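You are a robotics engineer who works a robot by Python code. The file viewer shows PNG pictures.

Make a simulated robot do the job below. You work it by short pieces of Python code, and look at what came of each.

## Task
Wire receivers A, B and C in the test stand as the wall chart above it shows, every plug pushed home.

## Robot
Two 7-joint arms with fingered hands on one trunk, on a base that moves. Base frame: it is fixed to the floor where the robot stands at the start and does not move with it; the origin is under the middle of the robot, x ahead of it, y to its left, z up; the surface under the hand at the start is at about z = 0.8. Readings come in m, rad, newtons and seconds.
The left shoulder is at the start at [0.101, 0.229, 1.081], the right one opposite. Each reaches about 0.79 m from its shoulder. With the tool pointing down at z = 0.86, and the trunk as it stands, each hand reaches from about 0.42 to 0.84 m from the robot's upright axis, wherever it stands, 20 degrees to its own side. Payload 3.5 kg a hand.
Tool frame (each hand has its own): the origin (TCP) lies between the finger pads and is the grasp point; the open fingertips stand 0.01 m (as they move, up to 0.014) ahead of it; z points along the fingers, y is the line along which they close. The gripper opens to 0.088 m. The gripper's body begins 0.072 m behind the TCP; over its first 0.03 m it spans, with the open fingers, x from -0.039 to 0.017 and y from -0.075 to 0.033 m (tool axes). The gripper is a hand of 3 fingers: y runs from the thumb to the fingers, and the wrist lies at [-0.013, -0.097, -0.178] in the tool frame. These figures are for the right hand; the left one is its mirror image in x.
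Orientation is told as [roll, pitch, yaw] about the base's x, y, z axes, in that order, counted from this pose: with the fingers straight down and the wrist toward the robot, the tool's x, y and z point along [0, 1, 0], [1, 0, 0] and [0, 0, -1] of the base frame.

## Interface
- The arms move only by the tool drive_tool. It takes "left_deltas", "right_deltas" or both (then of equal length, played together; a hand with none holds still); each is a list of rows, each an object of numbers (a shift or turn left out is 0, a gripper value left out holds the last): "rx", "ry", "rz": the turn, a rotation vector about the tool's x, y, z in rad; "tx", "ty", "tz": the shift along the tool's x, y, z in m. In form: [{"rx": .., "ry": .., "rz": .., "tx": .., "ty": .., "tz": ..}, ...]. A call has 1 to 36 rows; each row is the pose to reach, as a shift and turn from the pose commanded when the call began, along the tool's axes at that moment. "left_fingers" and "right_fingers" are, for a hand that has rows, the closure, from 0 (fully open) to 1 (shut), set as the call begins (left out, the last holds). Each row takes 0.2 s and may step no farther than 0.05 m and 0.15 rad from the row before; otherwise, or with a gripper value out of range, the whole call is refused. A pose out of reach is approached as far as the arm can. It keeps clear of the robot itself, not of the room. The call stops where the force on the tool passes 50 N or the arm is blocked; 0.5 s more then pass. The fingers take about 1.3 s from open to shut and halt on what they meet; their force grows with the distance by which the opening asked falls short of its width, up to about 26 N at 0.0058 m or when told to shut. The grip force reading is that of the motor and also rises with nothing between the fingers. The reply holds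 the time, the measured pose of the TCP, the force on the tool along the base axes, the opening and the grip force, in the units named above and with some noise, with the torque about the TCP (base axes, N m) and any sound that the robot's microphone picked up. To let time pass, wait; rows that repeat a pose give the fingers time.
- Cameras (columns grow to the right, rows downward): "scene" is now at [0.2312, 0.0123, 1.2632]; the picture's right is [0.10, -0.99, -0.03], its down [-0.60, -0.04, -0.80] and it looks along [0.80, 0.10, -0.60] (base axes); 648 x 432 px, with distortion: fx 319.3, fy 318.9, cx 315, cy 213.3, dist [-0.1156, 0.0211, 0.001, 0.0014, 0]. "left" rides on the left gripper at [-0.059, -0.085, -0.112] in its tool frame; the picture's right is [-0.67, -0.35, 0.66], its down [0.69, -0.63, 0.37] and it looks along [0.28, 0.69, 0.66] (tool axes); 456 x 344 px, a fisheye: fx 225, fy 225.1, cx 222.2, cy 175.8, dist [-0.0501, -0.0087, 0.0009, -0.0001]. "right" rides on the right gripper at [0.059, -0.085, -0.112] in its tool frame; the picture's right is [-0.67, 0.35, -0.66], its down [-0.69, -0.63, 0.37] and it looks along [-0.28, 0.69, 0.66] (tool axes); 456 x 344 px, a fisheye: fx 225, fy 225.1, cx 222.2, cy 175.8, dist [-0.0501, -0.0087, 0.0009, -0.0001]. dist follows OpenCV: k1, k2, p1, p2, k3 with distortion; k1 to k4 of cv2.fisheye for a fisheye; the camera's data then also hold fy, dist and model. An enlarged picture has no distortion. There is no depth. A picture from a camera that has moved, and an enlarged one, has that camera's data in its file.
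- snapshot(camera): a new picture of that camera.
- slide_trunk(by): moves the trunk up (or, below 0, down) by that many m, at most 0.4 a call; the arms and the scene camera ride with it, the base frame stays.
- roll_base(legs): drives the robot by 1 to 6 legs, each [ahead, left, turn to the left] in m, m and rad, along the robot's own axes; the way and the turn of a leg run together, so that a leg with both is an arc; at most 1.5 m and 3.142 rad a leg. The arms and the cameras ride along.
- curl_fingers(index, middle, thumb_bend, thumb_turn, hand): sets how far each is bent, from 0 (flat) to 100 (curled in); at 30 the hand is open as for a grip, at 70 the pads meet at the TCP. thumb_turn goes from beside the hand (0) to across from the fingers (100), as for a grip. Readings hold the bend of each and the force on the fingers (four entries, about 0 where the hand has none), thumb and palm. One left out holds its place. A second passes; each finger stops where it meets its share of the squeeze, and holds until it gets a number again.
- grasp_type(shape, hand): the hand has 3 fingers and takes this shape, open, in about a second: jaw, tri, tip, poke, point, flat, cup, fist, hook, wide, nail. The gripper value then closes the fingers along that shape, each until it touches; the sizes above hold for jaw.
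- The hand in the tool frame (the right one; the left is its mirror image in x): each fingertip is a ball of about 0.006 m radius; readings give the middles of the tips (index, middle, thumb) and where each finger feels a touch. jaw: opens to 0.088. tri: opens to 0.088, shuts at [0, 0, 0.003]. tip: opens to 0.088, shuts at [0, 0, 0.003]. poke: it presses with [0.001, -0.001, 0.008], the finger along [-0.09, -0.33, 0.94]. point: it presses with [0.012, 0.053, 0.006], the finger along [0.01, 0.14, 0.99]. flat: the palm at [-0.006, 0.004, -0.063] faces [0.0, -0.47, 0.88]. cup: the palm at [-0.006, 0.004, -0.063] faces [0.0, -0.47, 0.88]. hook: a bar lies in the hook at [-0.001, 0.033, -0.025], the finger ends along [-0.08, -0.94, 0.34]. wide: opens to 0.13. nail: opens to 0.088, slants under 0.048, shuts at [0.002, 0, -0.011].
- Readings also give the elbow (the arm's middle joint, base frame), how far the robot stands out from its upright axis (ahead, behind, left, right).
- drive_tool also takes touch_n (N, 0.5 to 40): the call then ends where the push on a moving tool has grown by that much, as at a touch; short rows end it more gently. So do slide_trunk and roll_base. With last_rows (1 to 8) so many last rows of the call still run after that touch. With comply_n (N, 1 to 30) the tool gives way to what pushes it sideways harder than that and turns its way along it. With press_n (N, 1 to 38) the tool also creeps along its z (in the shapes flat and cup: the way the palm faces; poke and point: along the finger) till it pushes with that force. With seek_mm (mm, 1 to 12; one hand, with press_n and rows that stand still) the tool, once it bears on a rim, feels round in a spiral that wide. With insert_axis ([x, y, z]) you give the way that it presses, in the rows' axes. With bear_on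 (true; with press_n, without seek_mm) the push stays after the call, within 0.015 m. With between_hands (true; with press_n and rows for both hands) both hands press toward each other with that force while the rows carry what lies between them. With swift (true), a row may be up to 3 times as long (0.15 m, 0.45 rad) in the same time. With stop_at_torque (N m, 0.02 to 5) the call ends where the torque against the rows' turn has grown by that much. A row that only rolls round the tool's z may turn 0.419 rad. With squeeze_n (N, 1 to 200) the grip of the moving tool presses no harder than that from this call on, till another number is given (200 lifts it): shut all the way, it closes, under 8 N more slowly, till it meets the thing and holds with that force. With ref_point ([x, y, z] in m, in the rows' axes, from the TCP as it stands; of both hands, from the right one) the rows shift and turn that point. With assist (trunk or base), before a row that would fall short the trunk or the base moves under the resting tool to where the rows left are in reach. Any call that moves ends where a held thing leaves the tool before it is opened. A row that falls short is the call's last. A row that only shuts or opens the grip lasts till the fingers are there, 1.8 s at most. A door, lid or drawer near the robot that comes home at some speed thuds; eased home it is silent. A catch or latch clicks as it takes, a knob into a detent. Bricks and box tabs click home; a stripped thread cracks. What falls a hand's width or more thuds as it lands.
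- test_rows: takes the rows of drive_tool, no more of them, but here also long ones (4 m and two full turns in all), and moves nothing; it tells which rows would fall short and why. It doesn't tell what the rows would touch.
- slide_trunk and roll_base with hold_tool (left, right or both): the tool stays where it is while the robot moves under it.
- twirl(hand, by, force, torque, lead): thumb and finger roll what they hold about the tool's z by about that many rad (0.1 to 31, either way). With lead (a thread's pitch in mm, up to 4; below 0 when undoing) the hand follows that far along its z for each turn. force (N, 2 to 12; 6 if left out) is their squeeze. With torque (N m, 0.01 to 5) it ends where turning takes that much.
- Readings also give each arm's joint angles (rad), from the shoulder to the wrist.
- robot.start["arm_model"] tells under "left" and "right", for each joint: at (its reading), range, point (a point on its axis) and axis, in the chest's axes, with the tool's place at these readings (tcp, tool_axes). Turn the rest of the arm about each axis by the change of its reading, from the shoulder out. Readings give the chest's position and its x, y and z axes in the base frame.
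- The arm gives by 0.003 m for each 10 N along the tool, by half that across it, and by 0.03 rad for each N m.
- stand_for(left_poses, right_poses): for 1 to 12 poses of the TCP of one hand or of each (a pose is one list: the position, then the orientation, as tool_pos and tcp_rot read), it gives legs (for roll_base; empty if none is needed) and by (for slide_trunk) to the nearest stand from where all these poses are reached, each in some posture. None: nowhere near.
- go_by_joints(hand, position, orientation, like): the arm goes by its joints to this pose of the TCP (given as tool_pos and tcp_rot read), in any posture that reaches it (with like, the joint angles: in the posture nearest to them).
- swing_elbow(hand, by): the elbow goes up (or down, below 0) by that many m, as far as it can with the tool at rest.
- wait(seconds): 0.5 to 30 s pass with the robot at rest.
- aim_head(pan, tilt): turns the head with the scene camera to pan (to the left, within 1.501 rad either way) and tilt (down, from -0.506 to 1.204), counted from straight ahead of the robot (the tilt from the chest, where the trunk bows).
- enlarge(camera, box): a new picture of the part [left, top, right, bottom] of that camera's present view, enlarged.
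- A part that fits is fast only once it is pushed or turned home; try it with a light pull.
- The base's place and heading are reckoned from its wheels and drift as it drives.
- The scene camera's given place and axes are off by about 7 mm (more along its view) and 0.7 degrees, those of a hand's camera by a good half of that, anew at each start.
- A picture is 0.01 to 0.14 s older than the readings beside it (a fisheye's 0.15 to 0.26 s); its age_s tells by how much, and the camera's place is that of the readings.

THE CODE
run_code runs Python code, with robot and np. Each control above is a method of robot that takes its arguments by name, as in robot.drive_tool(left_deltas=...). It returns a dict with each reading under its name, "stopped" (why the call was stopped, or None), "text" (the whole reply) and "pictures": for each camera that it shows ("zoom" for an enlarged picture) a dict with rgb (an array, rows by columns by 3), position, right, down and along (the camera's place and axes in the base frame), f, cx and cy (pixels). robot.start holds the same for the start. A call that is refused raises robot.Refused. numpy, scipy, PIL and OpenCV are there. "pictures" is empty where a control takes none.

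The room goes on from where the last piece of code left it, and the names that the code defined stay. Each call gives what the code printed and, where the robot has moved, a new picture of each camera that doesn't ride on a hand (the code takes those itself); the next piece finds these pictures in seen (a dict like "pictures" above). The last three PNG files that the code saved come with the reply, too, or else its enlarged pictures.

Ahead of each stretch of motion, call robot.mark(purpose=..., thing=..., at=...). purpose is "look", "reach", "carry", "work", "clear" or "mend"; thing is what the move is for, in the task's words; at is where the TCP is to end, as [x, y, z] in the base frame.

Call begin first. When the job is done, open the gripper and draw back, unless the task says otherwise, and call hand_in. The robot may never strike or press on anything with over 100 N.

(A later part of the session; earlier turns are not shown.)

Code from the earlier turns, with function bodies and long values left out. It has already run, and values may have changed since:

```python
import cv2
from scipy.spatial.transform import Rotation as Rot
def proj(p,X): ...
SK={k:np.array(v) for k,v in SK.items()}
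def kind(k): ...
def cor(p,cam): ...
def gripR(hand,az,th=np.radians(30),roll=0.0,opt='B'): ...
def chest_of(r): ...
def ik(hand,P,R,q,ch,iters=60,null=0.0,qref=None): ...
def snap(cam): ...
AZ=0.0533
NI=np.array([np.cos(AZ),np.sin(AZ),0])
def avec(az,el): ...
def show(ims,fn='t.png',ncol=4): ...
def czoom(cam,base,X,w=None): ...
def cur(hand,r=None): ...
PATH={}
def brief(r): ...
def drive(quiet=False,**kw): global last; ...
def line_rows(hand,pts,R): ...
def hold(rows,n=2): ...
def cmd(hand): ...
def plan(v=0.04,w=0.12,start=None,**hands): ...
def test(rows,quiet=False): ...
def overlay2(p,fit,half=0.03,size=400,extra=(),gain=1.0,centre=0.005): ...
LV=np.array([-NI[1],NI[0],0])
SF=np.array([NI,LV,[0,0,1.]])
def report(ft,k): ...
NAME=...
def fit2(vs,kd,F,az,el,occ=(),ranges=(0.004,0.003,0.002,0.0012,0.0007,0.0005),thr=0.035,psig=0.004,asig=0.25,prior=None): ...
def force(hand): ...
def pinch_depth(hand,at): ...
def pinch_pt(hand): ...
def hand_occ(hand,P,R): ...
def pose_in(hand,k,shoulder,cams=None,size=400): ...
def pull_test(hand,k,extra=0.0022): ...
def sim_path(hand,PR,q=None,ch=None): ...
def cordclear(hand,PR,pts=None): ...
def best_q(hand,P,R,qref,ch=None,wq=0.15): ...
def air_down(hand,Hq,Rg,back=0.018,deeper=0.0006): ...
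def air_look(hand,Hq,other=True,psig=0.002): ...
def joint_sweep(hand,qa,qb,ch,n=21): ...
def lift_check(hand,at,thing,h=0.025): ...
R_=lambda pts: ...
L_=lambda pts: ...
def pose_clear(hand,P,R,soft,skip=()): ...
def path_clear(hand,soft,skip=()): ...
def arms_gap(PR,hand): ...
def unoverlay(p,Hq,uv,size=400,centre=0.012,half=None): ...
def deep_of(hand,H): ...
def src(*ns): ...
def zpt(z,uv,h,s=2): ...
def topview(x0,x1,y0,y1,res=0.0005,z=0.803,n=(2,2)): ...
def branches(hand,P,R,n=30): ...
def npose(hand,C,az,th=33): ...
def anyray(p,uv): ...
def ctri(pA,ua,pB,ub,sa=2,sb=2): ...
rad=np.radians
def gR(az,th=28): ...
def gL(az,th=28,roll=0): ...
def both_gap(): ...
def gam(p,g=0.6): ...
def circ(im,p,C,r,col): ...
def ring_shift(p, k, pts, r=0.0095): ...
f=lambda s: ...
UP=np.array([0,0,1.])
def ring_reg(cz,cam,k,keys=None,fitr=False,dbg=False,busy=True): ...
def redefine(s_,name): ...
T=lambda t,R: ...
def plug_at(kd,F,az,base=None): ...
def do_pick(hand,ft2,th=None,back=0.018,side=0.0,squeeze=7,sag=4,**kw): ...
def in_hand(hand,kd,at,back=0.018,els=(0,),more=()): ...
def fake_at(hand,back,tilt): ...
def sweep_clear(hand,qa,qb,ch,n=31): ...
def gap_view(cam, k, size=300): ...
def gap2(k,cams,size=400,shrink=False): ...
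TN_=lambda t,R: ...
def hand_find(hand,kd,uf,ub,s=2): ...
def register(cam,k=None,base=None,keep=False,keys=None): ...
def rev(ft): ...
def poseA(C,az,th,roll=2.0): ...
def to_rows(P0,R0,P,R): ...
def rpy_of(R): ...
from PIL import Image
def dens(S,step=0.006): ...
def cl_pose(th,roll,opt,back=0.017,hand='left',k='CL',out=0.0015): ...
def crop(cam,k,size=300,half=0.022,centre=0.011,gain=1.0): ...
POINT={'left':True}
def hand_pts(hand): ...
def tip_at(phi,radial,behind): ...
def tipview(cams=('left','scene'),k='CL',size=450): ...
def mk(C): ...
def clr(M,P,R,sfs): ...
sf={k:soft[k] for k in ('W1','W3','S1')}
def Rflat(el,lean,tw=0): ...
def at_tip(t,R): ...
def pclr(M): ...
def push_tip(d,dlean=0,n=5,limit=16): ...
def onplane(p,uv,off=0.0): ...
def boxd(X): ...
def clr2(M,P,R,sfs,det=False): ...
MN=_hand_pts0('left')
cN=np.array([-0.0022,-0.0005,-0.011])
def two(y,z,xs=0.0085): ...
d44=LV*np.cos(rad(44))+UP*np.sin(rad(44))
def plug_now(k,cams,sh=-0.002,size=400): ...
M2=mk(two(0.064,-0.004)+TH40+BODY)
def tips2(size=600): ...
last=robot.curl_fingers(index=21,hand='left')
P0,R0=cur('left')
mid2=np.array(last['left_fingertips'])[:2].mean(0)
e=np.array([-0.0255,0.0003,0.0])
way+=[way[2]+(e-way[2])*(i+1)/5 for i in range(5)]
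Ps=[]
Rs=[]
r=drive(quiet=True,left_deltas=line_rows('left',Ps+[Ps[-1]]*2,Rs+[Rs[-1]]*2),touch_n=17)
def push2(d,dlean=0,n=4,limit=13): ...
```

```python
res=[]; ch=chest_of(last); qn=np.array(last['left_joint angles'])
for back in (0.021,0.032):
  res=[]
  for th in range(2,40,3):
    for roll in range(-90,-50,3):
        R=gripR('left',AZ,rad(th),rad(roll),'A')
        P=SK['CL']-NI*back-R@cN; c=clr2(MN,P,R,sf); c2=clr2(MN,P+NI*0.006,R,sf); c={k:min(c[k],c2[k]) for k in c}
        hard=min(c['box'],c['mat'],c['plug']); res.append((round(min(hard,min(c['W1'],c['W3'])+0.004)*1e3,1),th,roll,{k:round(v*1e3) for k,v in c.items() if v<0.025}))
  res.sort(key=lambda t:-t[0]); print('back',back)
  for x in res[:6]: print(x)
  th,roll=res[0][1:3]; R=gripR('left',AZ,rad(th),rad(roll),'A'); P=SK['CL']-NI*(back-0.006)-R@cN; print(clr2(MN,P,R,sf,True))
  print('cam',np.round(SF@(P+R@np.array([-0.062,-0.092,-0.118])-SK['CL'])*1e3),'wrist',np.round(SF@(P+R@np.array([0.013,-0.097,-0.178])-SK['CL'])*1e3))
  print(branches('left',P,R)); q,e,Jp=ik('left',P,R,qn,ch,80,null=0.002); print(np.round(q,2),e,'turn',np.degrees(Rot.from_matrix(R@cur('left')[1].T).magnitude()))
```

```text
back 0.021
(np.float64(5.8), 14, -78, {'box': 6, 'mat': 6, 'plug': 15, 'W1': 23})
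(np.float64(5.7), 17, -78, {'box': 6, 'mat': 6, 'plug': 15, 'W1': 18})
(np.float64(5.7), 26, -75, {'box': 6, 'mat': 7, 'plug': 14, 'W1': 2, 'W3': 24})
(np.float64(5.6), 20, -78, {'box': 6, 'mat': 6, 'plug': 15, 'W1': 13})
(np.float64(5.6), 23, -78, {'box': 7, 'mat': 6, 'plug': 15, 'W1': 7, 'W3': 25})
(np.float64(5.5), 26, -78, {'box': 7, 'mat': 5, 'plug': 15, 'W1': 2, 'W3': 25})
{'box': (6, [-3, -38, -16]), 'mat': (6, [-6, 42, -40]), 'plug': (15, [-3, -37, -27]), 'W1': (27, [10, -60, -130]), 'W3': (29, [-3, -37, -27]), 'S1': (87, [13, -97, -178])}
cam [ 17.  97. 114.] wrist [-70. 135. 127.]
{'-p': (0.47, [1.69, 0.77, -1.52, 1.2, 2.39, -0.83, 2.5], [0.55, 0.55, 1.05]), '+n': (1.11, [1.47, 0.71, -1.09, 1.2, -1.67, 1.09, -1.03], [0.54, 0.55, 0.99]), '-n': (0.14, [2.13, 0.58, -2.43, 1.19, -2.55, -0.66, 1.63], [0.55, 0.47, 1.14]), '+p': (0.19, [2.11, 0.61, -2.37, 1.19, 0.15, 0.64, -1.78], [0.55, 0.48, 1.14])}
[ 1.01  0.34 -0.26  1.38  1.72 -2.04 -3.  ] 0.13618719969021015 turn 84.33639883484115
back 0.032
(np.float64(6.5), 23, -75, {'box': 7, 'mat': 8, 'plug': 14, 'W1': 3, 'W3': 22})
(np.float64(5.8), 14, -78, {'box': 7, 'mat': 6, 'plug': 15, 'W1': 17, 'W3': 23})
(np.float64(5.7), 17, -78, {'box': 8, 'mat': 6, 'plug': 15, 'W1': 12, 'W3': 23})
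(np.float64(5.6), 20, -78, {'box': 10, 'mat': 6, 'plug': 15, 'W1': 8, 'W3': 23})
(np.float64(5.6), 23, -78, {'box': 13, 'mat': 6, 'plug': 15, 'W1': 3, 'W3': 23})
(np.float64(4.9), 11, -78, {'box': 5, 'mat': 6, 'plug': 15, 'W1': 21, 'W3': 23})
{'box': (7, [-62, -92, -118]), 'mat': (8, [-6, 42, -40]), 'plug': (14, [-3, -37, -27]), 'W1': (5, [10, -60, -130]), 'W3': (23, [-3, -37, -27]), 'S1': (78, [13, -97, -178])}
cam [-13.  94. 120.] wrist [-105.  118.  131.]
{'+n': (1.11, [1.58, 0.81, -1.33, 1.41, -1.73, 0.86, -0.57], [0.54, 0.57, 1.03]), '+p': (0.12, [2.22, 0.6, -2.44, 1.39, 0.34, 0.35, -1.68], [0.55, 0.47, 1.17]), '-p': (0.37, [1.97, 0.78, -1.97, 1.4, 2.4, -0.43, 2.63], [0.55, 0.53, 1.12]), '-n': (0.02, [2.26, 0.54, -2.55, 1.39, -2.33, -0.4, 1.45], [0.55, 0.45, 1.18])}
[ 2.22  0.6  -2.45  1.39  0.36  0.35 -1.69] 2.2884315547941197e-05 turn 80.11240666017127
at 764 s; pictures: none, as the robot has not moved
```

```python
def pathc(M,sfs=None,det=False):
    out={}
    for i,(P,R) in enumerate(zip(*PATH['left'])):
        for k,v in clr2(M,P,R,sfs or sf,True).items():
            if k not in out or v[0]<out[k][0]: out[k]=(v[0],i,v[1])
    return out if det else {k:v[0] for k,v in out.items()}
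def RA(th,roll,tw=0): return gripR('left',AZ,rad(th),rad(roll),'A')@Rot.from_rotvec([0,0,rad(tw)]).as_matrix()
def PA(t,R): return SK['CL']+SF.T@(np.array(t)/1e3)-R@cN
Pc,Rc=cmd('left'); Ro=Rflat(50,34); tipw=lambda t,R: SK['CL']+SF.T@(np.array(t)/1e3)-R@mid2
wo=[(Pc+d44*0.022-NI*0.003,Rc),(tipw((-40,40,60),Rflat(46,28)),Rflat(46,28)),(tipw((-70,85,140),Ro),Ro),(tipw((-120,130,160),Ro),Ro)]
rows_o=plan(v=0.03,w=0.1,left=wo); print(len(rows_o['left_deltas']),pathc(M2,det=True)); test(rows_o); so=sim_path('left',PATH['left']); qa=so[-1,:7]; print(np.round(qa,2),np.round(wo[-1][0],3))
# way in
Rg=RA(19,-78); wi=[(PA((-62,52,85),RA(22,-66)),RA(22,-66)),(PA((-44,27,22),RA(22,-74)),RA(22,-74)),(PA((-37,13,3),RA(22,-77)),RA(22,-77)),(PA((-22,0,-1),Rg),Rg)]
R0_=RA(24,-58); P0_=PA((-100,95,150),R0_)
rows_i=plan(v=0.025,w=0.1,start={'left':(P0_,R0_)},left=wi); print(len(rows_i['left_deltas']),pathc(MN,det=True))
print(np.round(P0_,3),branches('left',P0_,R0_)); qb,Eb=best_q('left',P0_,R0_,np.array([1.55,1.2,-1.2,1.7,-1.7,0.9,-0.5])); print(np.round(qb,2))
si=sim_path('left',PATH['left'],q=qb); print(np.round(si[-1],2),si[:,7].max())
s=joint_sweep('left',qa,qb,ch); print('minz',s[:,4].min().round(3),'panel',s[:,5].max().round(3),sweep_clear('left',qa,qb,ch)); print(np.round(s[::4,1:4],3).tolist())
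```

```text
11 {'box': (14, 0, [-4, -32, -50]), 'mat': (42, 0, [-8, 64, -4]), 'plug': (21, 2, [8, 64, -4]), 'W1': (16, 0, [0, 15, -75]), 'W3': (22, 3, [-68, 1, -29]), 'S1': (79, 6, [10, 50, -38])}
{'left_deltas': 11} every row is in reach
[ 1.69  1.54 -1.08  2.08  1.83 -0.93 -1.57] [0.738 0.418 1.055]
10 {'box': (8, 8, [-62, -92, -118]), 'mat': (5, 8, [-6, 42, -40]), 'plug': (10, 6, [-3, -38, -16]), 'W1': (6, 7, [2, -3, -87]), 'W3': (14, 6, [-3, -38, -16]), 'S1': (56, 1, [-3, -38, -16])}
[0.748 0.335 0.994] {'+p': (0.07, [2.71, -0.26, 2.5, 1.8, 1.12, 1.59, -2.56], [0.44, 0.23, 1.21]), '-p': (0.45, [1.33, 0.77, -0.38, 1.79, 2.07, -2.31, -2.55], [0.52, 0.59, 0.98]), '+n': (0.71, [1.61, 1.11, -0.91, 1.81, -2.11, 1.69, -0.69], [0.49, 0.63, 1.08])}
[ 1.97  1.22 -1.42  1.82 -1.77  1.32 -0.57]
[ 1.55  0.79 -1.29  1.33 -1.58  0.87 -0.79  0.    0.54  0.56  1.02] 4.7372175713341683e-05
minz 0.97 panel -0.063 {'panel': 53, 'mat': 134, 'plug': 47, 'S1': 46, 'R2': 165, 'W1': 45, 'R1': 269, 'AR': 156, 'Y1': 53, 'Y3': 29, 'W2': 104, 'W3': 50}
[[0.738, 0.418, 1.055], [0.786, 0.389, 1.146], [0.762, 0.323, 1.199], [0.713, 0.261, 1.163], [0.702, 0.261, 1.065], [0.748, 0.335, 0.994]]
at 764 s; pictures: scene
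```

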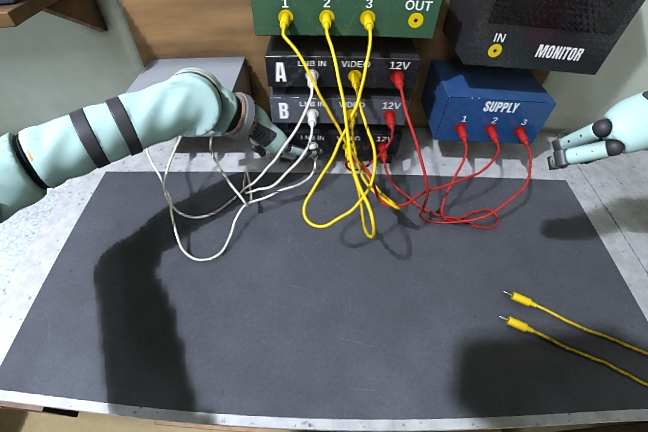

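```python
rows_o=plan(v=0.03,w=0.1,left=wo)
robot.mark(purpose='mend',thing='white plug in receiver C LNB IN, take it in a pinch',at=wo[-1][0].tolist())
r=drive(**rows_o)
last=robot.grasp_type(shape='nail',hand='left'); POINT.clear(); print(last['left_bend'],last['left_fingertips'],last['left_shape'])
qa=np.array(last['left_joint angles']); ch=chest_of(last)
for t in ((-100,95,150),(-105,140,160),(-90,130,165)):
    R0_=RA(24,-58); P0_=PA(t,R0_); qb,Eb=best_q('left',P0_,R0_,np.array([1.6,1.3,-1.1,1.8,-1.8,1.3,-0.6])); s=joint_sweep('left',qa,qb,ch)
    A=s[0,1:4]; B=s[-1,1:4]; X=s[:,1:4]; f=np.clip((X-A)@(B-A)/((B-A)@(B-A)),0,1); dev=np.linalg.norm(X-A-f[:,None]*(B-A),axis=1).max()
    print(t,np.round(qb,2),'dev %.3f'%dev,'panel',s[:,5].max().round(3),sweep_clear('left',qa,qb,ch))
Hc=plug_now('CL',['scene']); show(Hc['ims'])
```

```text
t=766.8 stopped=None
 L P[0.7382, 0.4186, 1.0565] rot[1.262, 0.828, -1.925] F[-1.1, 0.7, -0.3] w=0.0707 g=0.1 q[1.7, 1.55, -1.07, 2.09, 1.84, -0.94, -1.56] el[0.39, 0.7, 1.13]
 R P[0.6381, -0.0205, 1.03] rot[-0.449, 0.001, 1.921] F[-0.4, 0.2, -0.5] w=0.0220 g=0.1 q[0.98, 1.42, -0.1, 1.98, 2.65, -1.72, -0.6] el[0.42, -0.3, 1.04]
 left joints allow a turn about the tool's z of: [3.665, -5.061]
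[31.0, 92.0, 34.0, 95.0] [[0.0001, 0.0492, 0.0011], [0.008, -0.0022, -0.0382], [-0.0034, -0.0509, 0.0025]] nail
(-100, 95, 150) [ 1.79  1.18 -1.17  1.81 -1.92  1.49 -0.62] dev 0.202 panel -0.068 {'panel': 63, 'mat': 167, 'plug': 73, 'S1': 53, 'R2': 189, 'W1': 68, 'R1': 295, 'AR': 183, 'Y1': 78, 'Y3': 57, 'W2': 134, 'W3': 85}
(-105, 140, 160) [ 1.76  1.31 -1.15  1.83 -1.86  1.49 -0.72] dev 0.193 panel -0.068 {'panel': 63, 'mat': 177, 'plug': 95, 'S1': 80, 'R2': 222, 'W1': 100, 'R1': 329, 'AR': 212, 'Y1': 113, 'Y3': 83, 'W2': 123, 'W3': 89}
(-90, 130, 165) [ 1.8   1.25 -1.17  1.76 -1.86  1.5  -0.74] dev 0.197 panel -0.058 {'panel': 59, 'mat': 182, 'plug': 78, 'S1': 65, 'R2': 222, 'W1': 92, 'R1': 326, 'AR': 203, 'Y1': 106, 'Y3': 73, 'W2': 131, 'W3': 88}
shoulder [-2.57 -0.45  0.11] tip [6.4  0.27 0.09] yaw,pitch [ 4.6 -0.2] [60] 0.93 sd [0.46 0.07 0.3 ] [0.2 0.9]
at 770 s; pictures: scene, t.png
```

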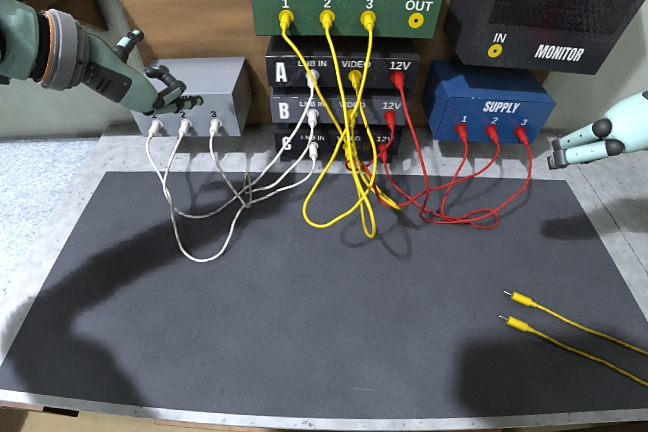

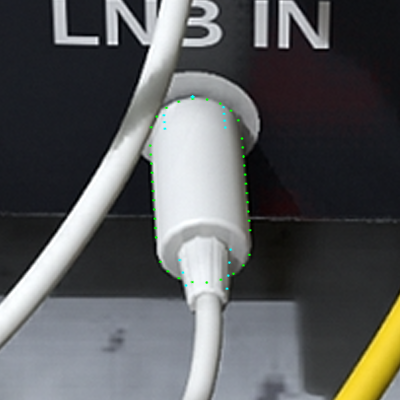

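```python
R0_=RA(24,-58); P0_=PA((-105,140,160),R0_)
robot.mark(purpose='mend',thing='white plug in receiver C LNB IN, take it in a pinch',at=P0_.tolist())
last=robot.go_by_joints(hand='left',position=P0_.tolist(),orientation=rpy_of(R0_),like=[1.76,1.31,-1.15,1.83,-1.86,1.49,-0.72]); brief(last)
P,R=cur('left'); zz=cor(robot.enlarge(camera='scene',box=[90,0,290,130])['pictures']['zoom'],'scene'); im=np.ascontiguousarray(zz['rgb'].astype(np.uint8))
for X,rr in zip(P+MN[0]@R.T,MN[1]):
    u=proj(zz,X[None])[0]; cv2.circle(im,(int(u[0]),int(u[1])),int(rr*zz['f']/((X-np.array(zz['position']))@np.array(zz['along']))),(255,0,255),1)
Image.fromarray(im).resize((im.shape[1]*2,im.shape[0]*2)).save('a.png')
```

```text
t=773.8 stopped=None
 L P[0.7404, 0.3798, 1.0031] rot[-0.414, 1.011, 1.625] F[0.6, -0.3, -0.4] w=0.0754 g=0.1 q[1.76, 1.31, -1.14, 1.84, -1.86, 1.5, -0.72] el[0.45, 0.67, 1.12]
 R P[0.6382, -0.0206, 1.03] rot[-0.449, 0.001, 1.921] F[-1.0, 0.0, -0.4] w=0.0220 g=0.0 q[0.98, 1.42, -0.1, 1.99, 2.65, -1.72, -0.6] el[0.42, -0.3, 1.04]
at 774 s; pictures: scene, a.png
```

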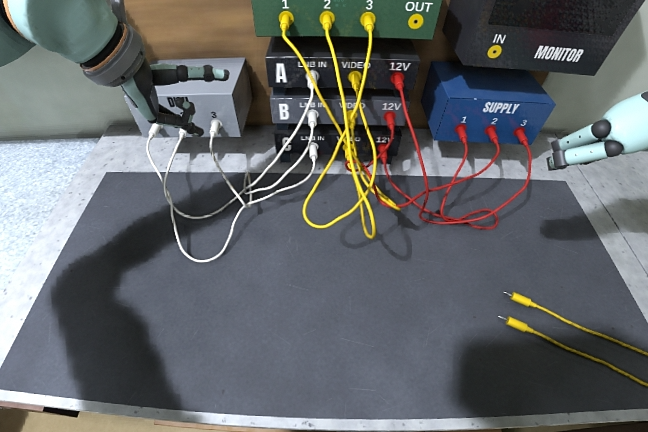

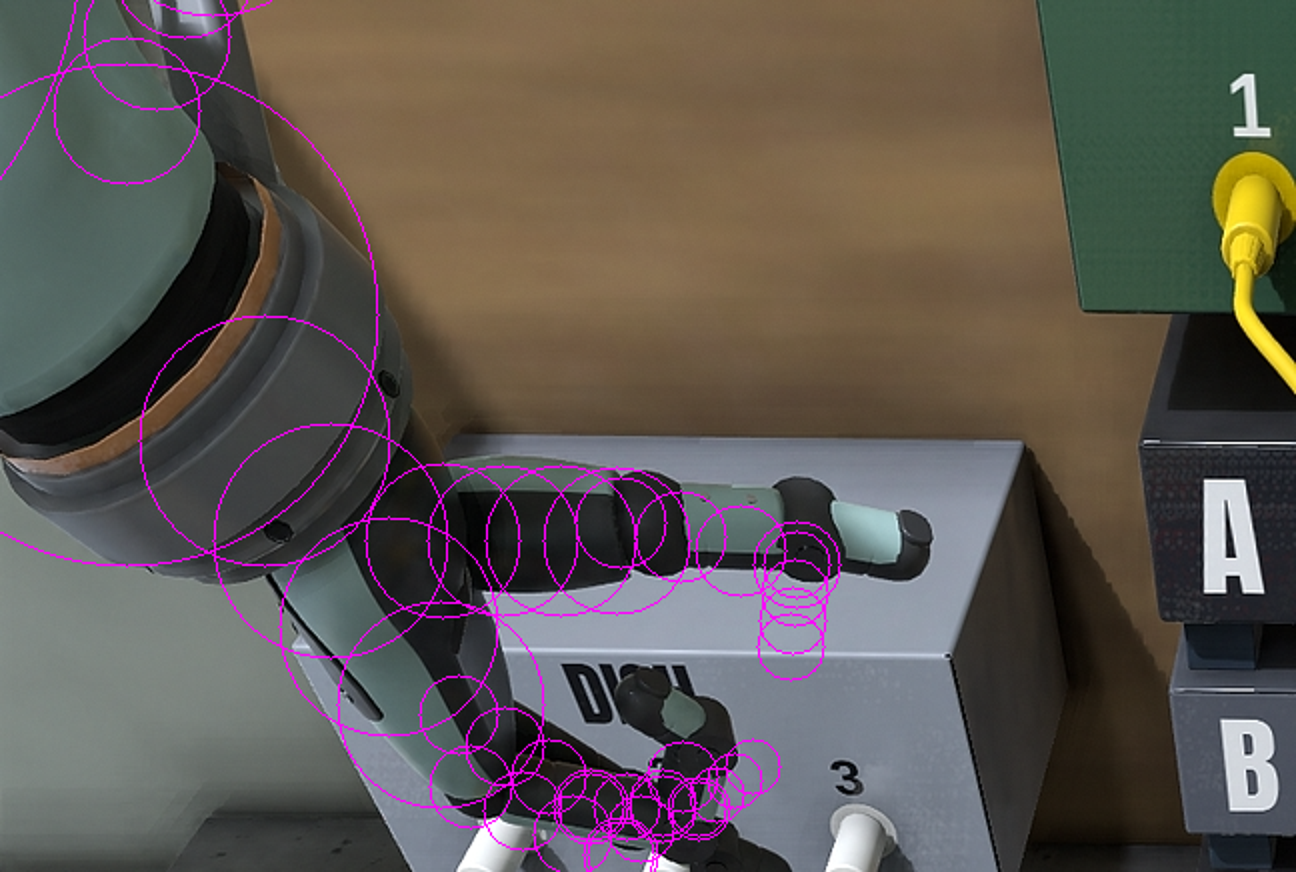

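```python
wi=[(PA((-80,85,125),RA(24,-62)),RA(24,-62)),(PA((-60,50,75),RA(23,-68)),RA(23,-68)),(PA((-44,27,22),RA(22,-74)),RA(22,-74)),(PA((-36,13,4),RA(22,-76)),RA(22,-76))]
rows=hold(plan(v=0.022,w=0.1,left=wi),2); pc=pathc(MN); print(len(rows['left_deltas']),pathc(MN,det=True))
def view_cl(size=450):
    P,R=cur('left'); Ts=P+np.array(last['left_fingertips'])[[0,2]]@R.T; k='CL'; ims=[]
    for cam in ('scene','left'):
        cz=register(cam,k); b=cz(SK[k],raw=True); L=np.linalg.norm(SK[k]-np.array(b['position'])); C=SK[k]-NI*0.02
        p=cz(C,max(0.04*b['f']/L,44)); u=proj(p,np.array([C]))[0]; h=0.034*p['f']/L; s=size/(2*h)
        M=np.float32([[s,0,-(u[0]-h)*s],[0,s,-(u[1]-h)*s]]); im=cv2.warpAffine(np.clip(p['rgb']*1.2,0,255).astype(np.uint8),M,(size,size),flags=cv2.INTER_CUBIC)
        for T in Ts:
            ut=proj(p,np.array([T]))[0]; c=((ut[0]-u[0]+h)*s,(ut[1]-u[1]+h)*s); rr=0.0055*p['f']/np.linalg.norm(T-np.array(p['position']))*s
            for t in np.linspace(0,6.28,24): cv2.circle(im,(int(c[0]+rr*np.cos(t)),int(c[1]+rr*np.sin(t))),1,(255,0,255),-1)
        ims.append(im)
    print('tips rel socket',np.round((Ts-SK[k])@SF.T*1e3,1).tolist(),last['left_finger forces'],last.get('left_touch')); return ims
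if min(pc['box'],pc['mat'],pc['plug'])>=5 and test(rows):
    robot.mark(purpose='mend',thing='white plug in receiver C LNB IN, take it in a pinch',at=wi[-1][0].tolist())
    r=drive(**rows,left_fingers=0.73)
    z=robot.enlarge(camera='scene',box=[170,30,350,190])['pictures']['zoom']; Image.fromarray(np.hstack([cv2.resize(snap('left')['rgb'].astype(np.uint8),None,fx=1.27,fy=1.27)[:432],z['rgb'].astype(np.uint8)[:432]])).save('a.png')
    show(view_cl())
```

```text
14 {'box': (12, 11, [-62, -92, -118]), 'mat': (11, 11, [-6, 42, -40]), 'plug': (9, 9, [-3, -38, -16]), 'W1': (7, 9, [0, 15, -75]), 'W3': (14, 9, [-3, -38, -16]), 'S1': (64, 3, [-3, -38, -16])}
{'left_deltas': 14} every row is in reach
t=779.6 stopped=None
 L P[0.8162, 0.2557, 0.8515] rot[-0.378, 1.322, 1.63] F[-0.5, -1.0, 0.5] w=0.0237 g=0.1 q[1.44, 0.83, -1.11, 1.48, -1.89, 1.01, -0.63] el[0.52, 0.58, 1.0]
 R P[0.6386, -0.0193, 1.0292] rot[-0.449, -0.001, 1.921] F[-0.5, 0.2, 0.2] w=0.0220 g=0.1 q[0.98, 1.42, -0.09, 1.99, 2.65, -1.72, -0.6] el[0.43, -0.3, 1.04]
 left_mean force: [-0.01, 0.15, -0.08] | right_mean force: [-0.17, -0.07, -0.29] | left joints allow a turn about the tool's z of: [0.873, -6.283]
tips rel socket [[-35.8, 17.4, -13.5], [-35.6, 8.8, 23.2]] [0.1, 0.0, 0.0, 0.0, 0.0, 0.0] None
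at 780 s; pictures: scene, a.png, t.png
```

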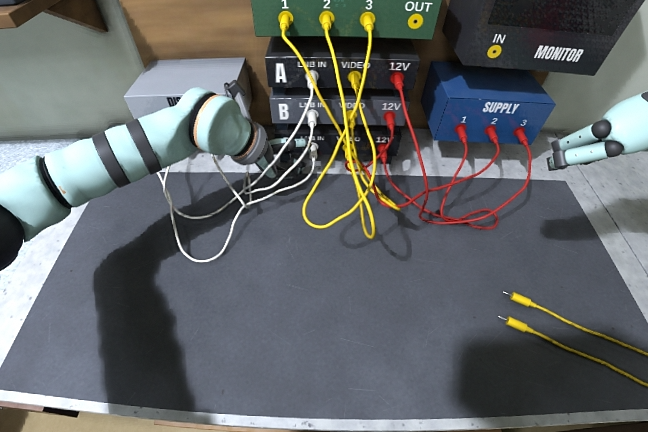

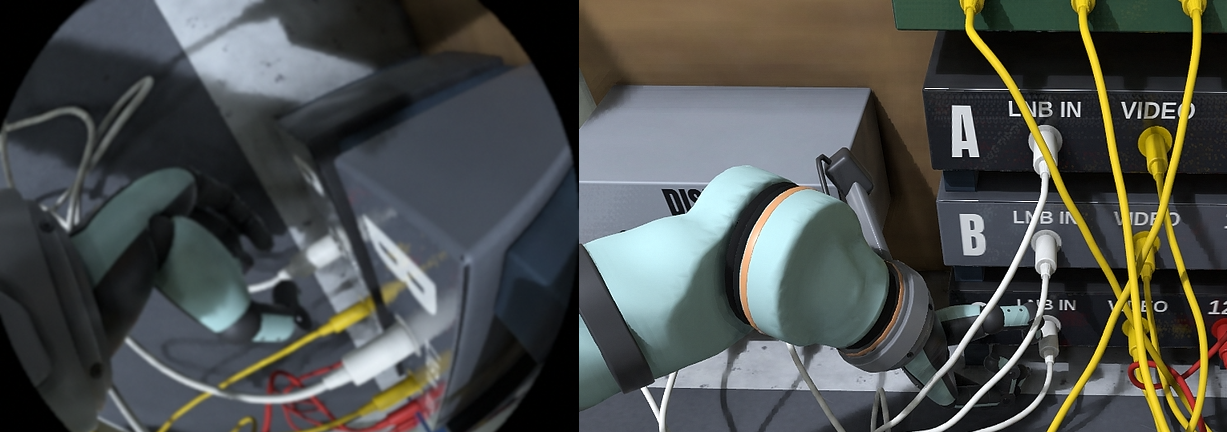

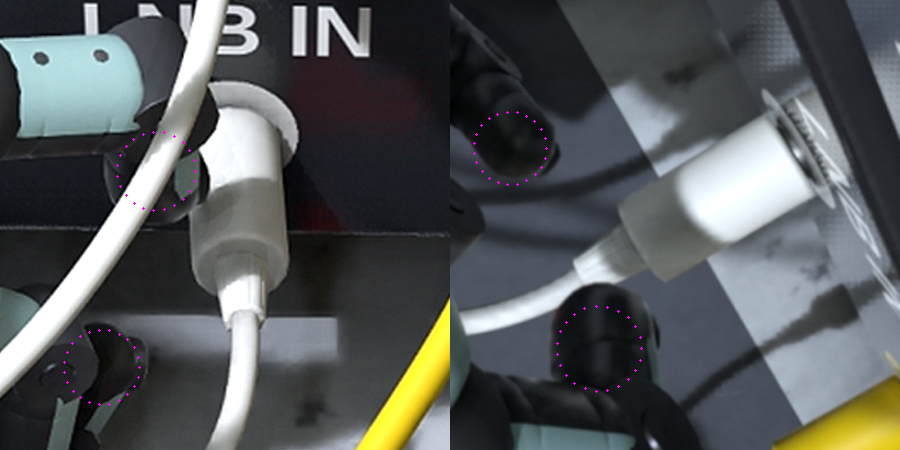

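```python
Rg=RA(20,-77); cN2=np.array(last['left_fingertips'])[[0,2]].mean(0); print(cN2)
Pg=PA((-21.5,-2.6,0.0),Rg)
rows=hold(plan(v=0.007,w=0.05,left=[(PA((-27,4,1.5),RA(21,-77)),RA(21,-77)),(Pg,Rg)]),2); pc=pathc(MN); print(len(rows['left_deltas']),pc)
if min(pc['box'],pc['mat'],pc['plug'])>=4 and test(rows):
    robot.mark(purpose='mend',thing='white plug in receiver C LNB IN, take it in a pinch',at=Pg.tolist())
    r=drive(**rows,left_fingers=0.76); show(view_cl())
```

```text
[-0.002  -0.001  -0.0109]
7 {'box': 5, 'mat': 6, 'plug': 13, 'W1': 10, 'W3': 21, 'S1': 82}
{'left_deltas': 7} every row is in reach
t=781.1 stopped=None
 L P[0.831, 0.2396, 0.8475] rot[-0.353, 1.342, 1.62] F[-0.6, 0.0, -0.7] w=0.0208 g=0.1 q[1.45, 0.75, -1.1, 1.35, -1.83, 1.02, -0.74] el[0.53, 0.56, 0.99]
 R P[0.6386, -0.0193, 1.0292] rot[-0.449, 0.001, 1.921] F[-0.1, -1.0, 0.9] w=0.0220 g=0.0 q[0.98, 1.42, -0.09, 1.99, 2.65, -1.72, -0.6] el[0.43, -0.3, 1.04]
 left_mean force: [-0.01, -0.21, -0.16] | right_mean force: [0.31, -0.4, -0.15] | left joints allow a turn about the tool's z of: [0.873, -1.222]
tips rel socket [[-21.5, 0.1, -16.8], [-22.1, -7.5, 15.7]] [0.0, 0.0, 0.0, 0.1, 0.1, 0.0] None
at 781 s; pictures: scene, t.png
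```

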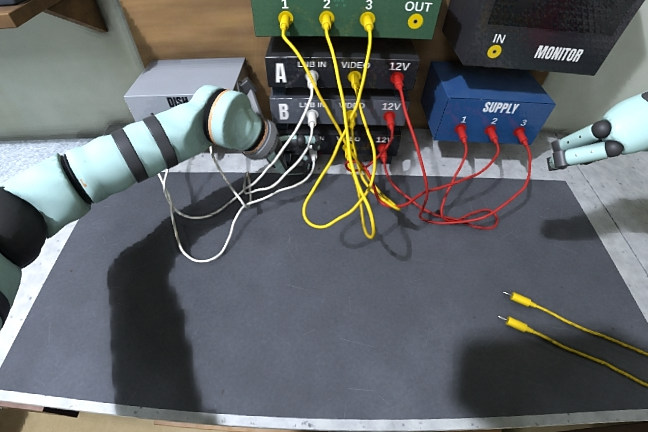

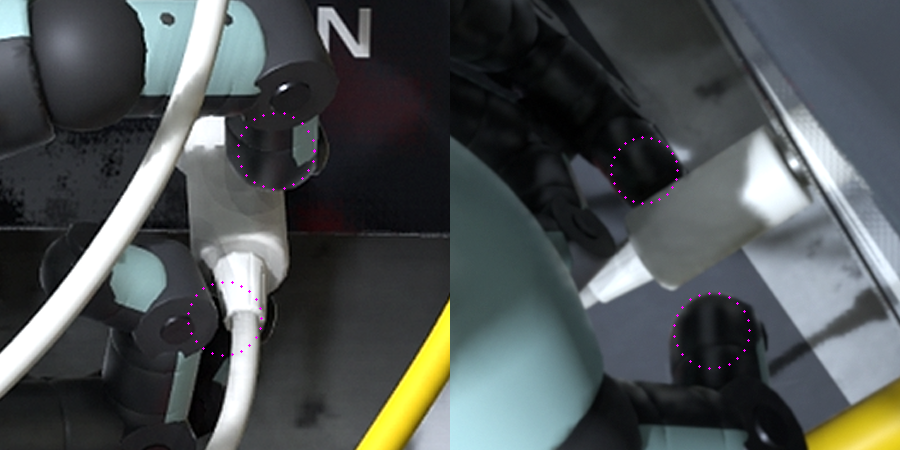

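```python
Pc,Rc=cmd('left'); Pn=Pc+LV*0.0014+UP*0.0003
robot.mark(purpose='mend',thing='white plug in receiver C LNB IN, take it in a pinch',at=Pn.tolist())
r=drive(quiet=True,left_deltas=to_rows(Pc,Rc,[Pn]*4,[Rc]*4),left_fingers=1.0,squeeze_n=12)
print(r['stopped'],np.round(force('left'),1),r['left_fingertips'],pinch_depth('left',cur('left')[1].T@NI))
ims=view_cl(); CAMSEL=['left','scene']; H=pose_in('left','CL',-0.002); show(ims+H['ims'],ncol=2)
```

```text
None [-0.2  0.1  0.1] [[-0.0017, 0.0141, -0.0103], [0.0076, -0.0028, -0.0402], [-0.0018, -0.0104, -0.0108]] None
tips rel socket [[-22.0, 1.4, -13.0], [-22.1, -3.6, 11.0]] [0.2, 0.0, 0.1, 0.0, 0.1, 0.0] [[-0.0014, 0.0087, -0.011], None, None]
shoulder [ 0.02 -0.52  1.79] tip [ 9.01 -0.18  1.54] yaw,pitch [ 2.2 -1.6] [52, 26] 0.9 sd [0.09 0.09 0.13] [0.3 0.4]
  pinch 22.0 behind shoulder; depth angles None
at 782 s; pictures: scene, t.png
```

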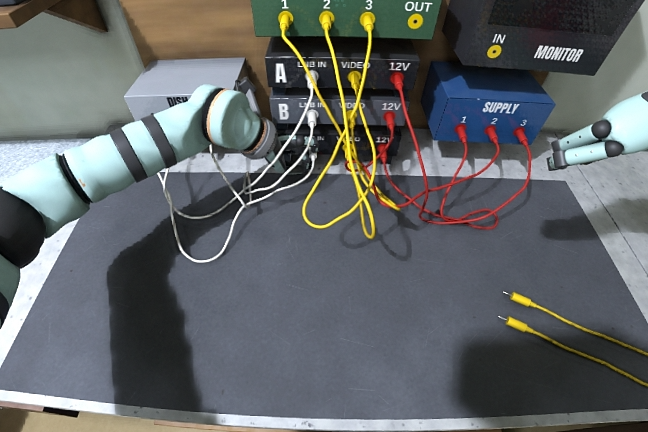

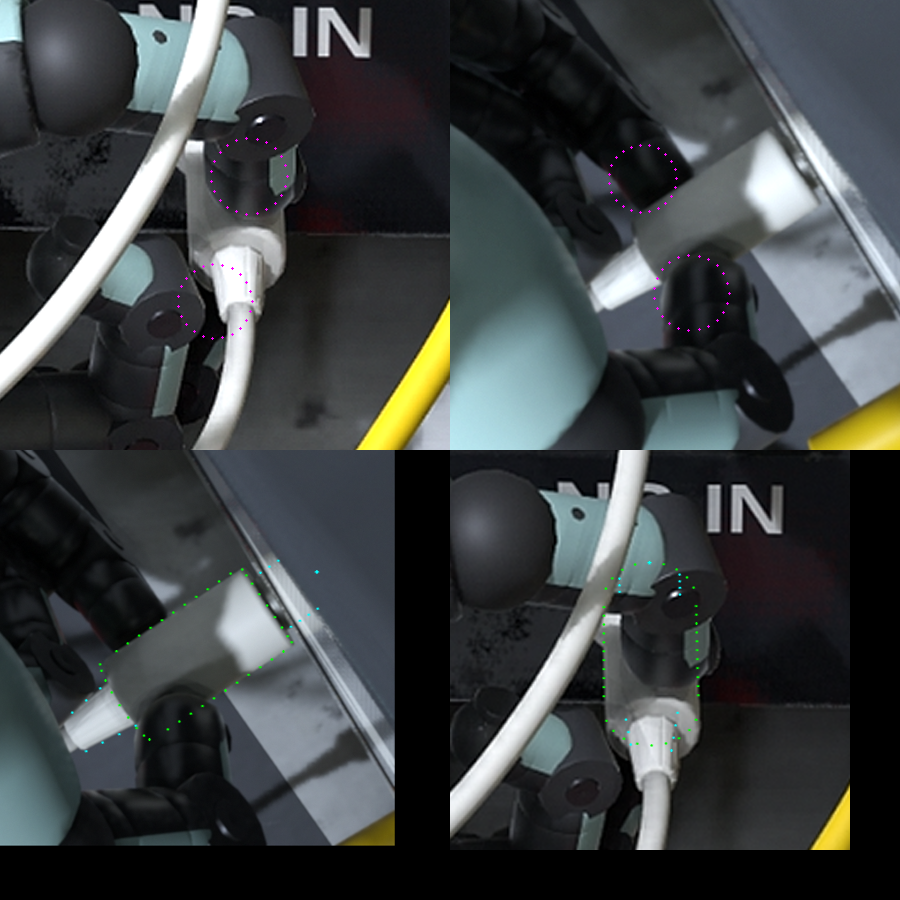

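```python
def pinch_move(d,wait=0,n=3,hold_=2,squeeze=None,limit=None,purpose='work',thing='press the plug home in '+NAME['CL']):
    Pc,Rc=cmd('left'); D=SF.T@(np.array(d)/1e3); Ps=[Pc]*wait+[Pc+D*(i+1)/n for i in range(n)]; Ps+=[Ps[-1]]*hold_
    robot.mark(purpose=purpose,thing=thing,at=Ps[-1].tolist())
    kw={}
    if squeeze: kw.update(left_fingers=1.0,squeeze_n=squeeze)
    if limit: kw.update(touch_n=limit)
    r=drive(quiet=True,left_deltas=to_rows(Pc,Rc,Ps,[Rc]*len(Ps)),**kw)
    print(r['stopped'],'F',np.round(force('left'),1),'heard',r.get('heard'),'SNAP' if 'snap' in r['text'] else '','pinch',np.round(SF@(pinch_pt('left')-SK['CL'])*1e3,1),pinch_depth('left',cur('left')[1].T@NI))
pinch_move((2.5,0.5,0.6),wait=4,n=2,squeeze=18); show(view_cl())
```

```text
None F [-4.  -0.2 -0.2] heard None  pinch [-21.4   2.   -1.4] [9.0, 4.0]
tips rel socket [[-20.1, 3.9, -11.6], [-22.7, 0.1, 8.9]] [13.8, 0.0, 0.0, 0.0, 12.8, 0.1] [[-0.0024, 0.0089, -0.0105], None, [-0.0023, -0.0049, -0.0119]]
at 784 s; pictures: scene, t.png
```

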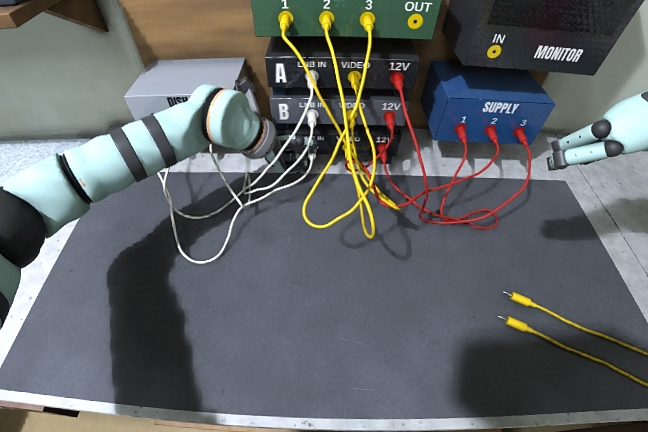

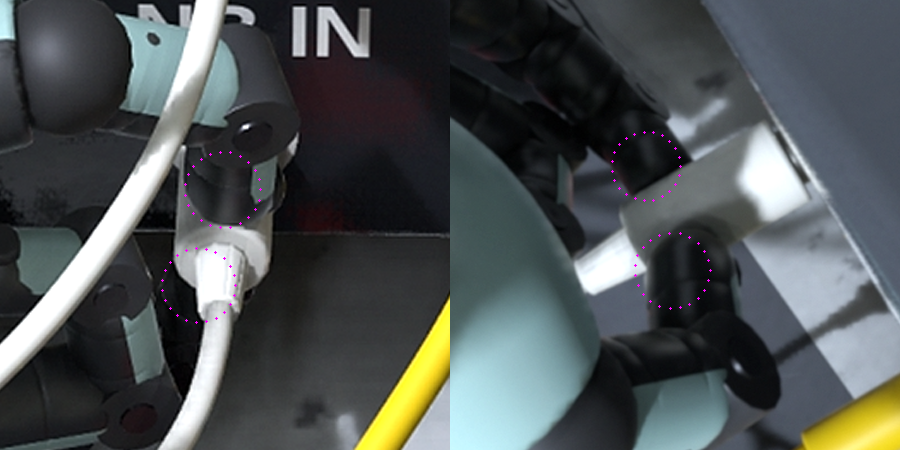

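```python
pinch_move((6.0,-1.2,0.7),wait=1,n=4,squeeze=24,limit=15); show(view_cl())
```

```text
None F [-15.4   2.1   0.1] heard None  pinch [-18.9  -0.6  -1.3] [20.0, 29.0]
tips rel socket [[-17.3, 1.7, -11.1], [-20.5, -3.0, 8.5]] [21.8, 0.0, 0.1, 0.0, 20.3, 0.1] [[-0.0036, 0.0091, -0.011], None, [-0.001, -0.0052, -0.0116]]
at 786 s; pictures: scene, t.png
```

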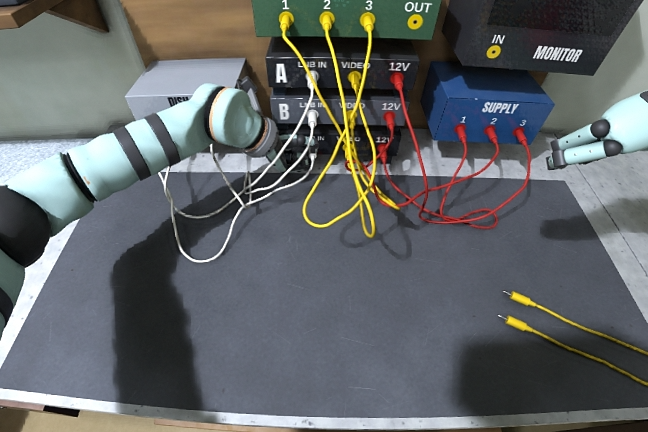

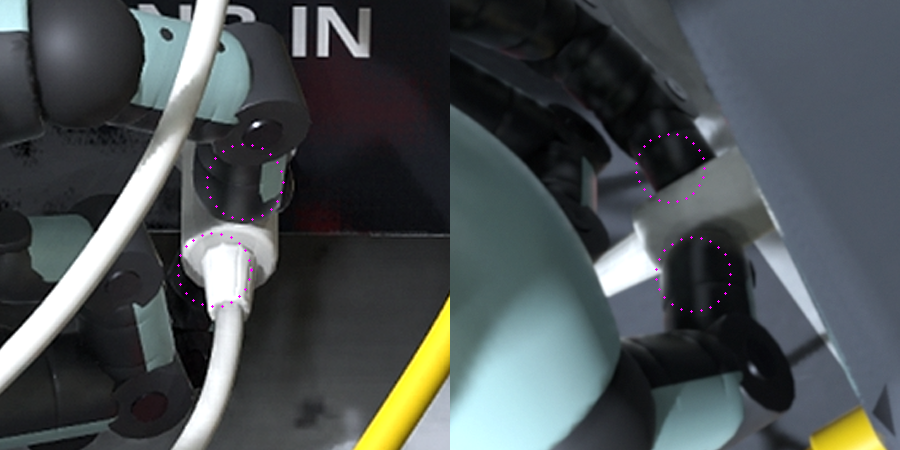

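```python
def fit_scene(k,sh=-0.001,size=500):
    kd=kind(k); cz=register('scene',k); p=cz(SK[k]-NI*0.02,50); occ=hand_occ('left',*cur('left'))
    def prior(x):
        a=avec(x[3],x[4]); s=((SK[k]-x[:3])@NI)/(a@NI)+0.003; return np.r_[(SF@(x[:3]+a*s-SK[k]))[1:]/0.0002,(x[3]-AZ)/0.1,(x[4]-0.02)/0.03]
    H=fit2([p],kd,SK[k]+NI*sh,AZ,0.02,occ=occ,prior=prior,psig=0.003,asig=0.1,ranges=(0.002,0.0012,0.0007)); report(H,k)
    return overlay2(p,H,size=size,half=0.025,centre=0.02,gain=1.0)
ims=[fit_scene('CL')]
try: ims.append(crop('right','CL',size=500,half=0.03))
except Exception as e: print(e)
show(ims); print(last['text'][:700])
```

```text
shoulder [-1.09 -0.01 -0.02] tip [7.91 0.27 0.07] yaw,pitch [1.8 0.6] [33] 0.97 sd [0.78 0.1  0.22] [0.2 1.5]
time: 785.7
left_tool_pos: [0.8336, 0.2403, 0.8484]
left_tcp_rot: [-0.325, 1.344, 1.65]
left_contact_force: [-15.9, 1.9, -0.7]
left_mean force: [-15.46, 1.26, 0.14]
left_torque: [-0.01, 0.06, 0.18]
left_width: 0.0105
left_grip_force: 24.2
left_shape: nail
left_bend: [73.0, 100.0, 50.0, 100.0]
left_finger forces: [21.8, 0.0, 0.1, 0.0, 20.3, 0.1]
left_fingertips: [[-0.0041, 0.0124, -0.0121], [0.0078, -0.0023, -0.0491], [-0.0009, -0.0077, -0.0131]]
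left_touch: [[-0.0036, 0.0091, -0.011], -, [-0.001, -0.0052, -0.0116]]
left_joint angles: [1.459, 0.74, -1.098, 1.314, -1.808, 1.026, -0.773]
left_elbow: [0.5344, 0.5573, 0.9916]
right_tool_pos: [0.6362, -0.019, 1.0299]
right_tcp_rot: [-0.451, 0.001,
at 786 s; pictures: t.png
```

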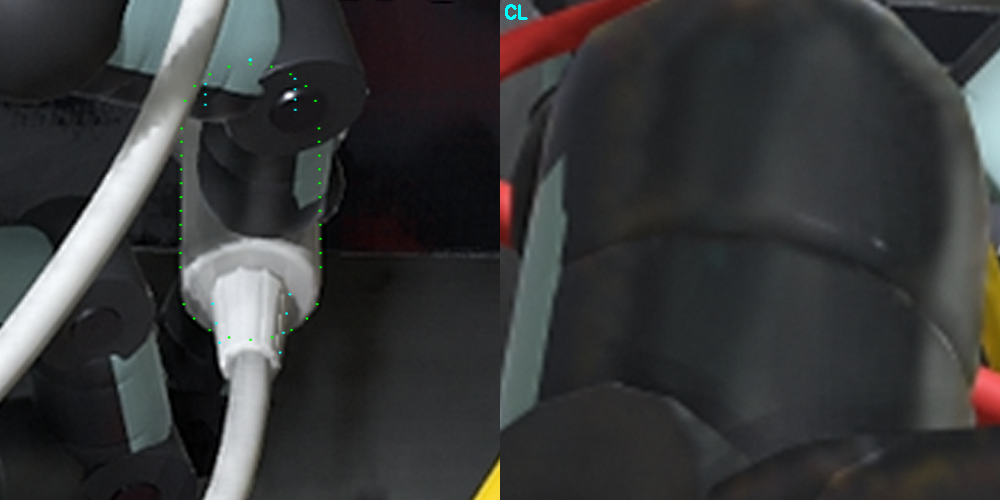

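```python
pinch_move((2.6,-0.2,0.8),n=2,squeeze=26,limit=6); show([fit_scene('CL')]+view_cl(500)[1:])
```

```text
None F [-19.    2.9  -1. ] heard None  pinch [-16.9   0.5  -0.5] [16.0, 9.0]
shoulder [-0.03  0.01  0.04] tip [8.97 0.18 0.05] yaw,pitch [1.1 0. ] [39] 0.9 sd [0.76 0.09 0.21] [0.2 1.5]
tips rel socket [[-16.0, 2.7, -9.7], [-17.8, -1.6, 8.8]] [25.4, 0.0, 0.2, 0.0, 23.2, 0.0] [[-0.0021, 0.0079, -0.0117], None, [-0.0002, -0.004, -0.0127]]
at 787 s; pictures: scene, t.png
```

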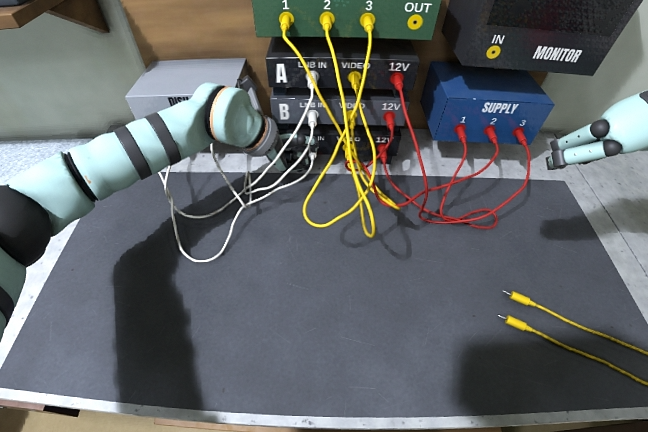

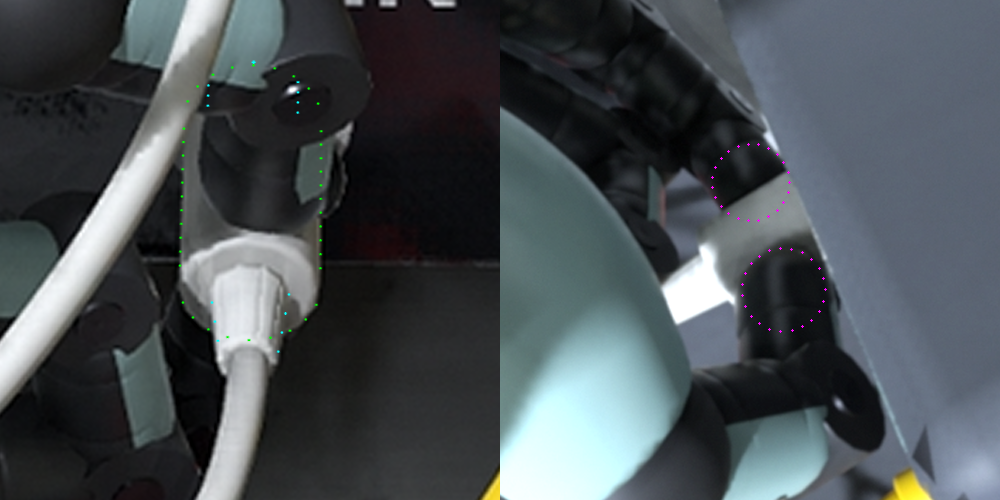

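```python
pull_test('left','CL',extra=0.0028); print(np.round(SF@(pinch_pt('left')-SK['CL'])*1e3,1)); show([fit_scene('CL')]+view_cl(500)[1:])
```

```text
pull: pre 5.4 cmd 10.5 moved [-2.7 -0.4  0.8] F [3.5 0.2 0.5] [22.4, 0.0, 0.0, 0.0, 22.5, 0.0] None
[-19.3  -0.7   0.6]
shoulder [-0.09  0.05  0.05] tip [8.91 0.17 0.04] yaw,pitch [ 0.8 -0.1] [36] 0.94 sd [0.76 0.09 0.21] [0.2 1.5]
tips rel socket [[-18.5, 0.4, -9.0], [-20.2, -1.8, 10.2]] [22.4, 0.0, 0.0, 0.0, 22.5, 0.0] [[-0.0019, 0.009, -0.0113], None, [-0.0022, -0.0054, -0.0121]]
at 788 s; pictures: scene, t.png
```

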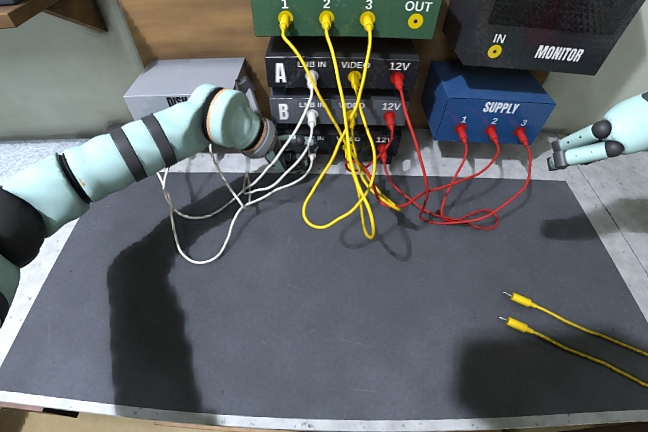

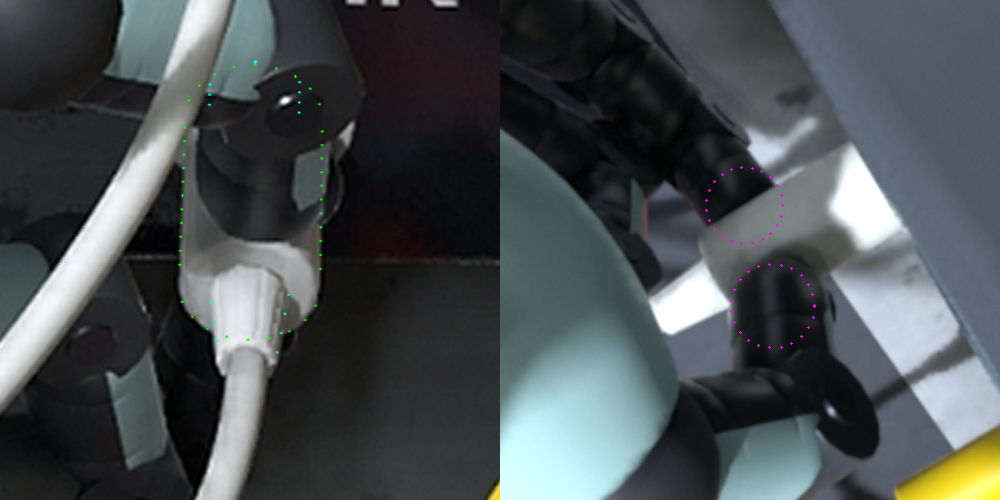

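```python
Pc,Rc=cmd('left'); P0,R0=cur('left')
rows=plan(v=0.008,w=0.05,start={'left':(P0,Rc)},left=[(PA((-25,6,2),RA(21,-77)),RA(21,-77)),(PA((-36,15,6),RA(22,-76)),RA(22,-76))])
rows=hold({'left_deltas':to_rows(Pc,Rc,[P0]*3,[Rc]*3)+rows['left_deltas']},1); print(pathc(MN))
if test(rows):
    robot.mark(purpose='clear',thing='white plug in '+NAME['CL'],at=PATH['left'][0][-1].tolist())
    r=drive(**rows,left_fingers=0.75)
    def side(cam,k,size=400,half=0.022,gain=1.0):
        v=snap(cam); C=SK[k]-NI*0.008; L=np.linalg.norm(C-np.array(v['position'])); p=czoom(cam,v,C,max(0.035*v['f']/L,28))
        u=proj(p,np.array([C]))[0]; h=half*p['f']/L; s=size/(2*h); M=np.float32([[s,0,-(u[0]-h)*s],[0,s,-(u[1]-h)*s]])
        im=cv2.warpAffine(np.clip(p['rgb']*float(gain),0,255).astype(np.uint8),M,(size,size),flags=cv2.INTER_CUBIC); cv2.putText(im,k,(4,18),0,0.6,(0,255,255),2); return im
    ims=[]
    for k in ('CL','BL','CV','BV','CR'):
        try: ims.append(side('left',k))
        except Exception as e: print(k,e)
    ims.append(crop('scene','CL',size=400)); show(ims,ncol=3)
```

```text
{'box': 8, 'mat': 8, 'plug': 12, 'W1': 9, 'W3': 20, 'S1': 83}
{'left_deltas': 9} every row is in reach
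t=790.1 stopped=None
 L P[0.8145, 0.2566, 0.8527] rot[-0.373, 1.331, 1.634] F[0.0, 0.6, 0.5] w=0.0212 g=0.1 q[1.43, 0.84, -1.1, 1.48, -1.88, 1.0, -0.63] el[0.52, 0.59, 1.0]
 R P[0.6356, -0.0196, 1.029] rot[-0.449, -0.001, 1.921] F[0.4, -0.4, 0.1] w=0.0220 g=0.0 q[0.98, 1.42, -0.09, 1.99, 2.65, -1.72, -0.6] el[0.43, -0.3, 1.04]
 left joints allow a turn about the tool's z of: [0.873, -6.283]
at 790 s; pictures: scene, t.png
```

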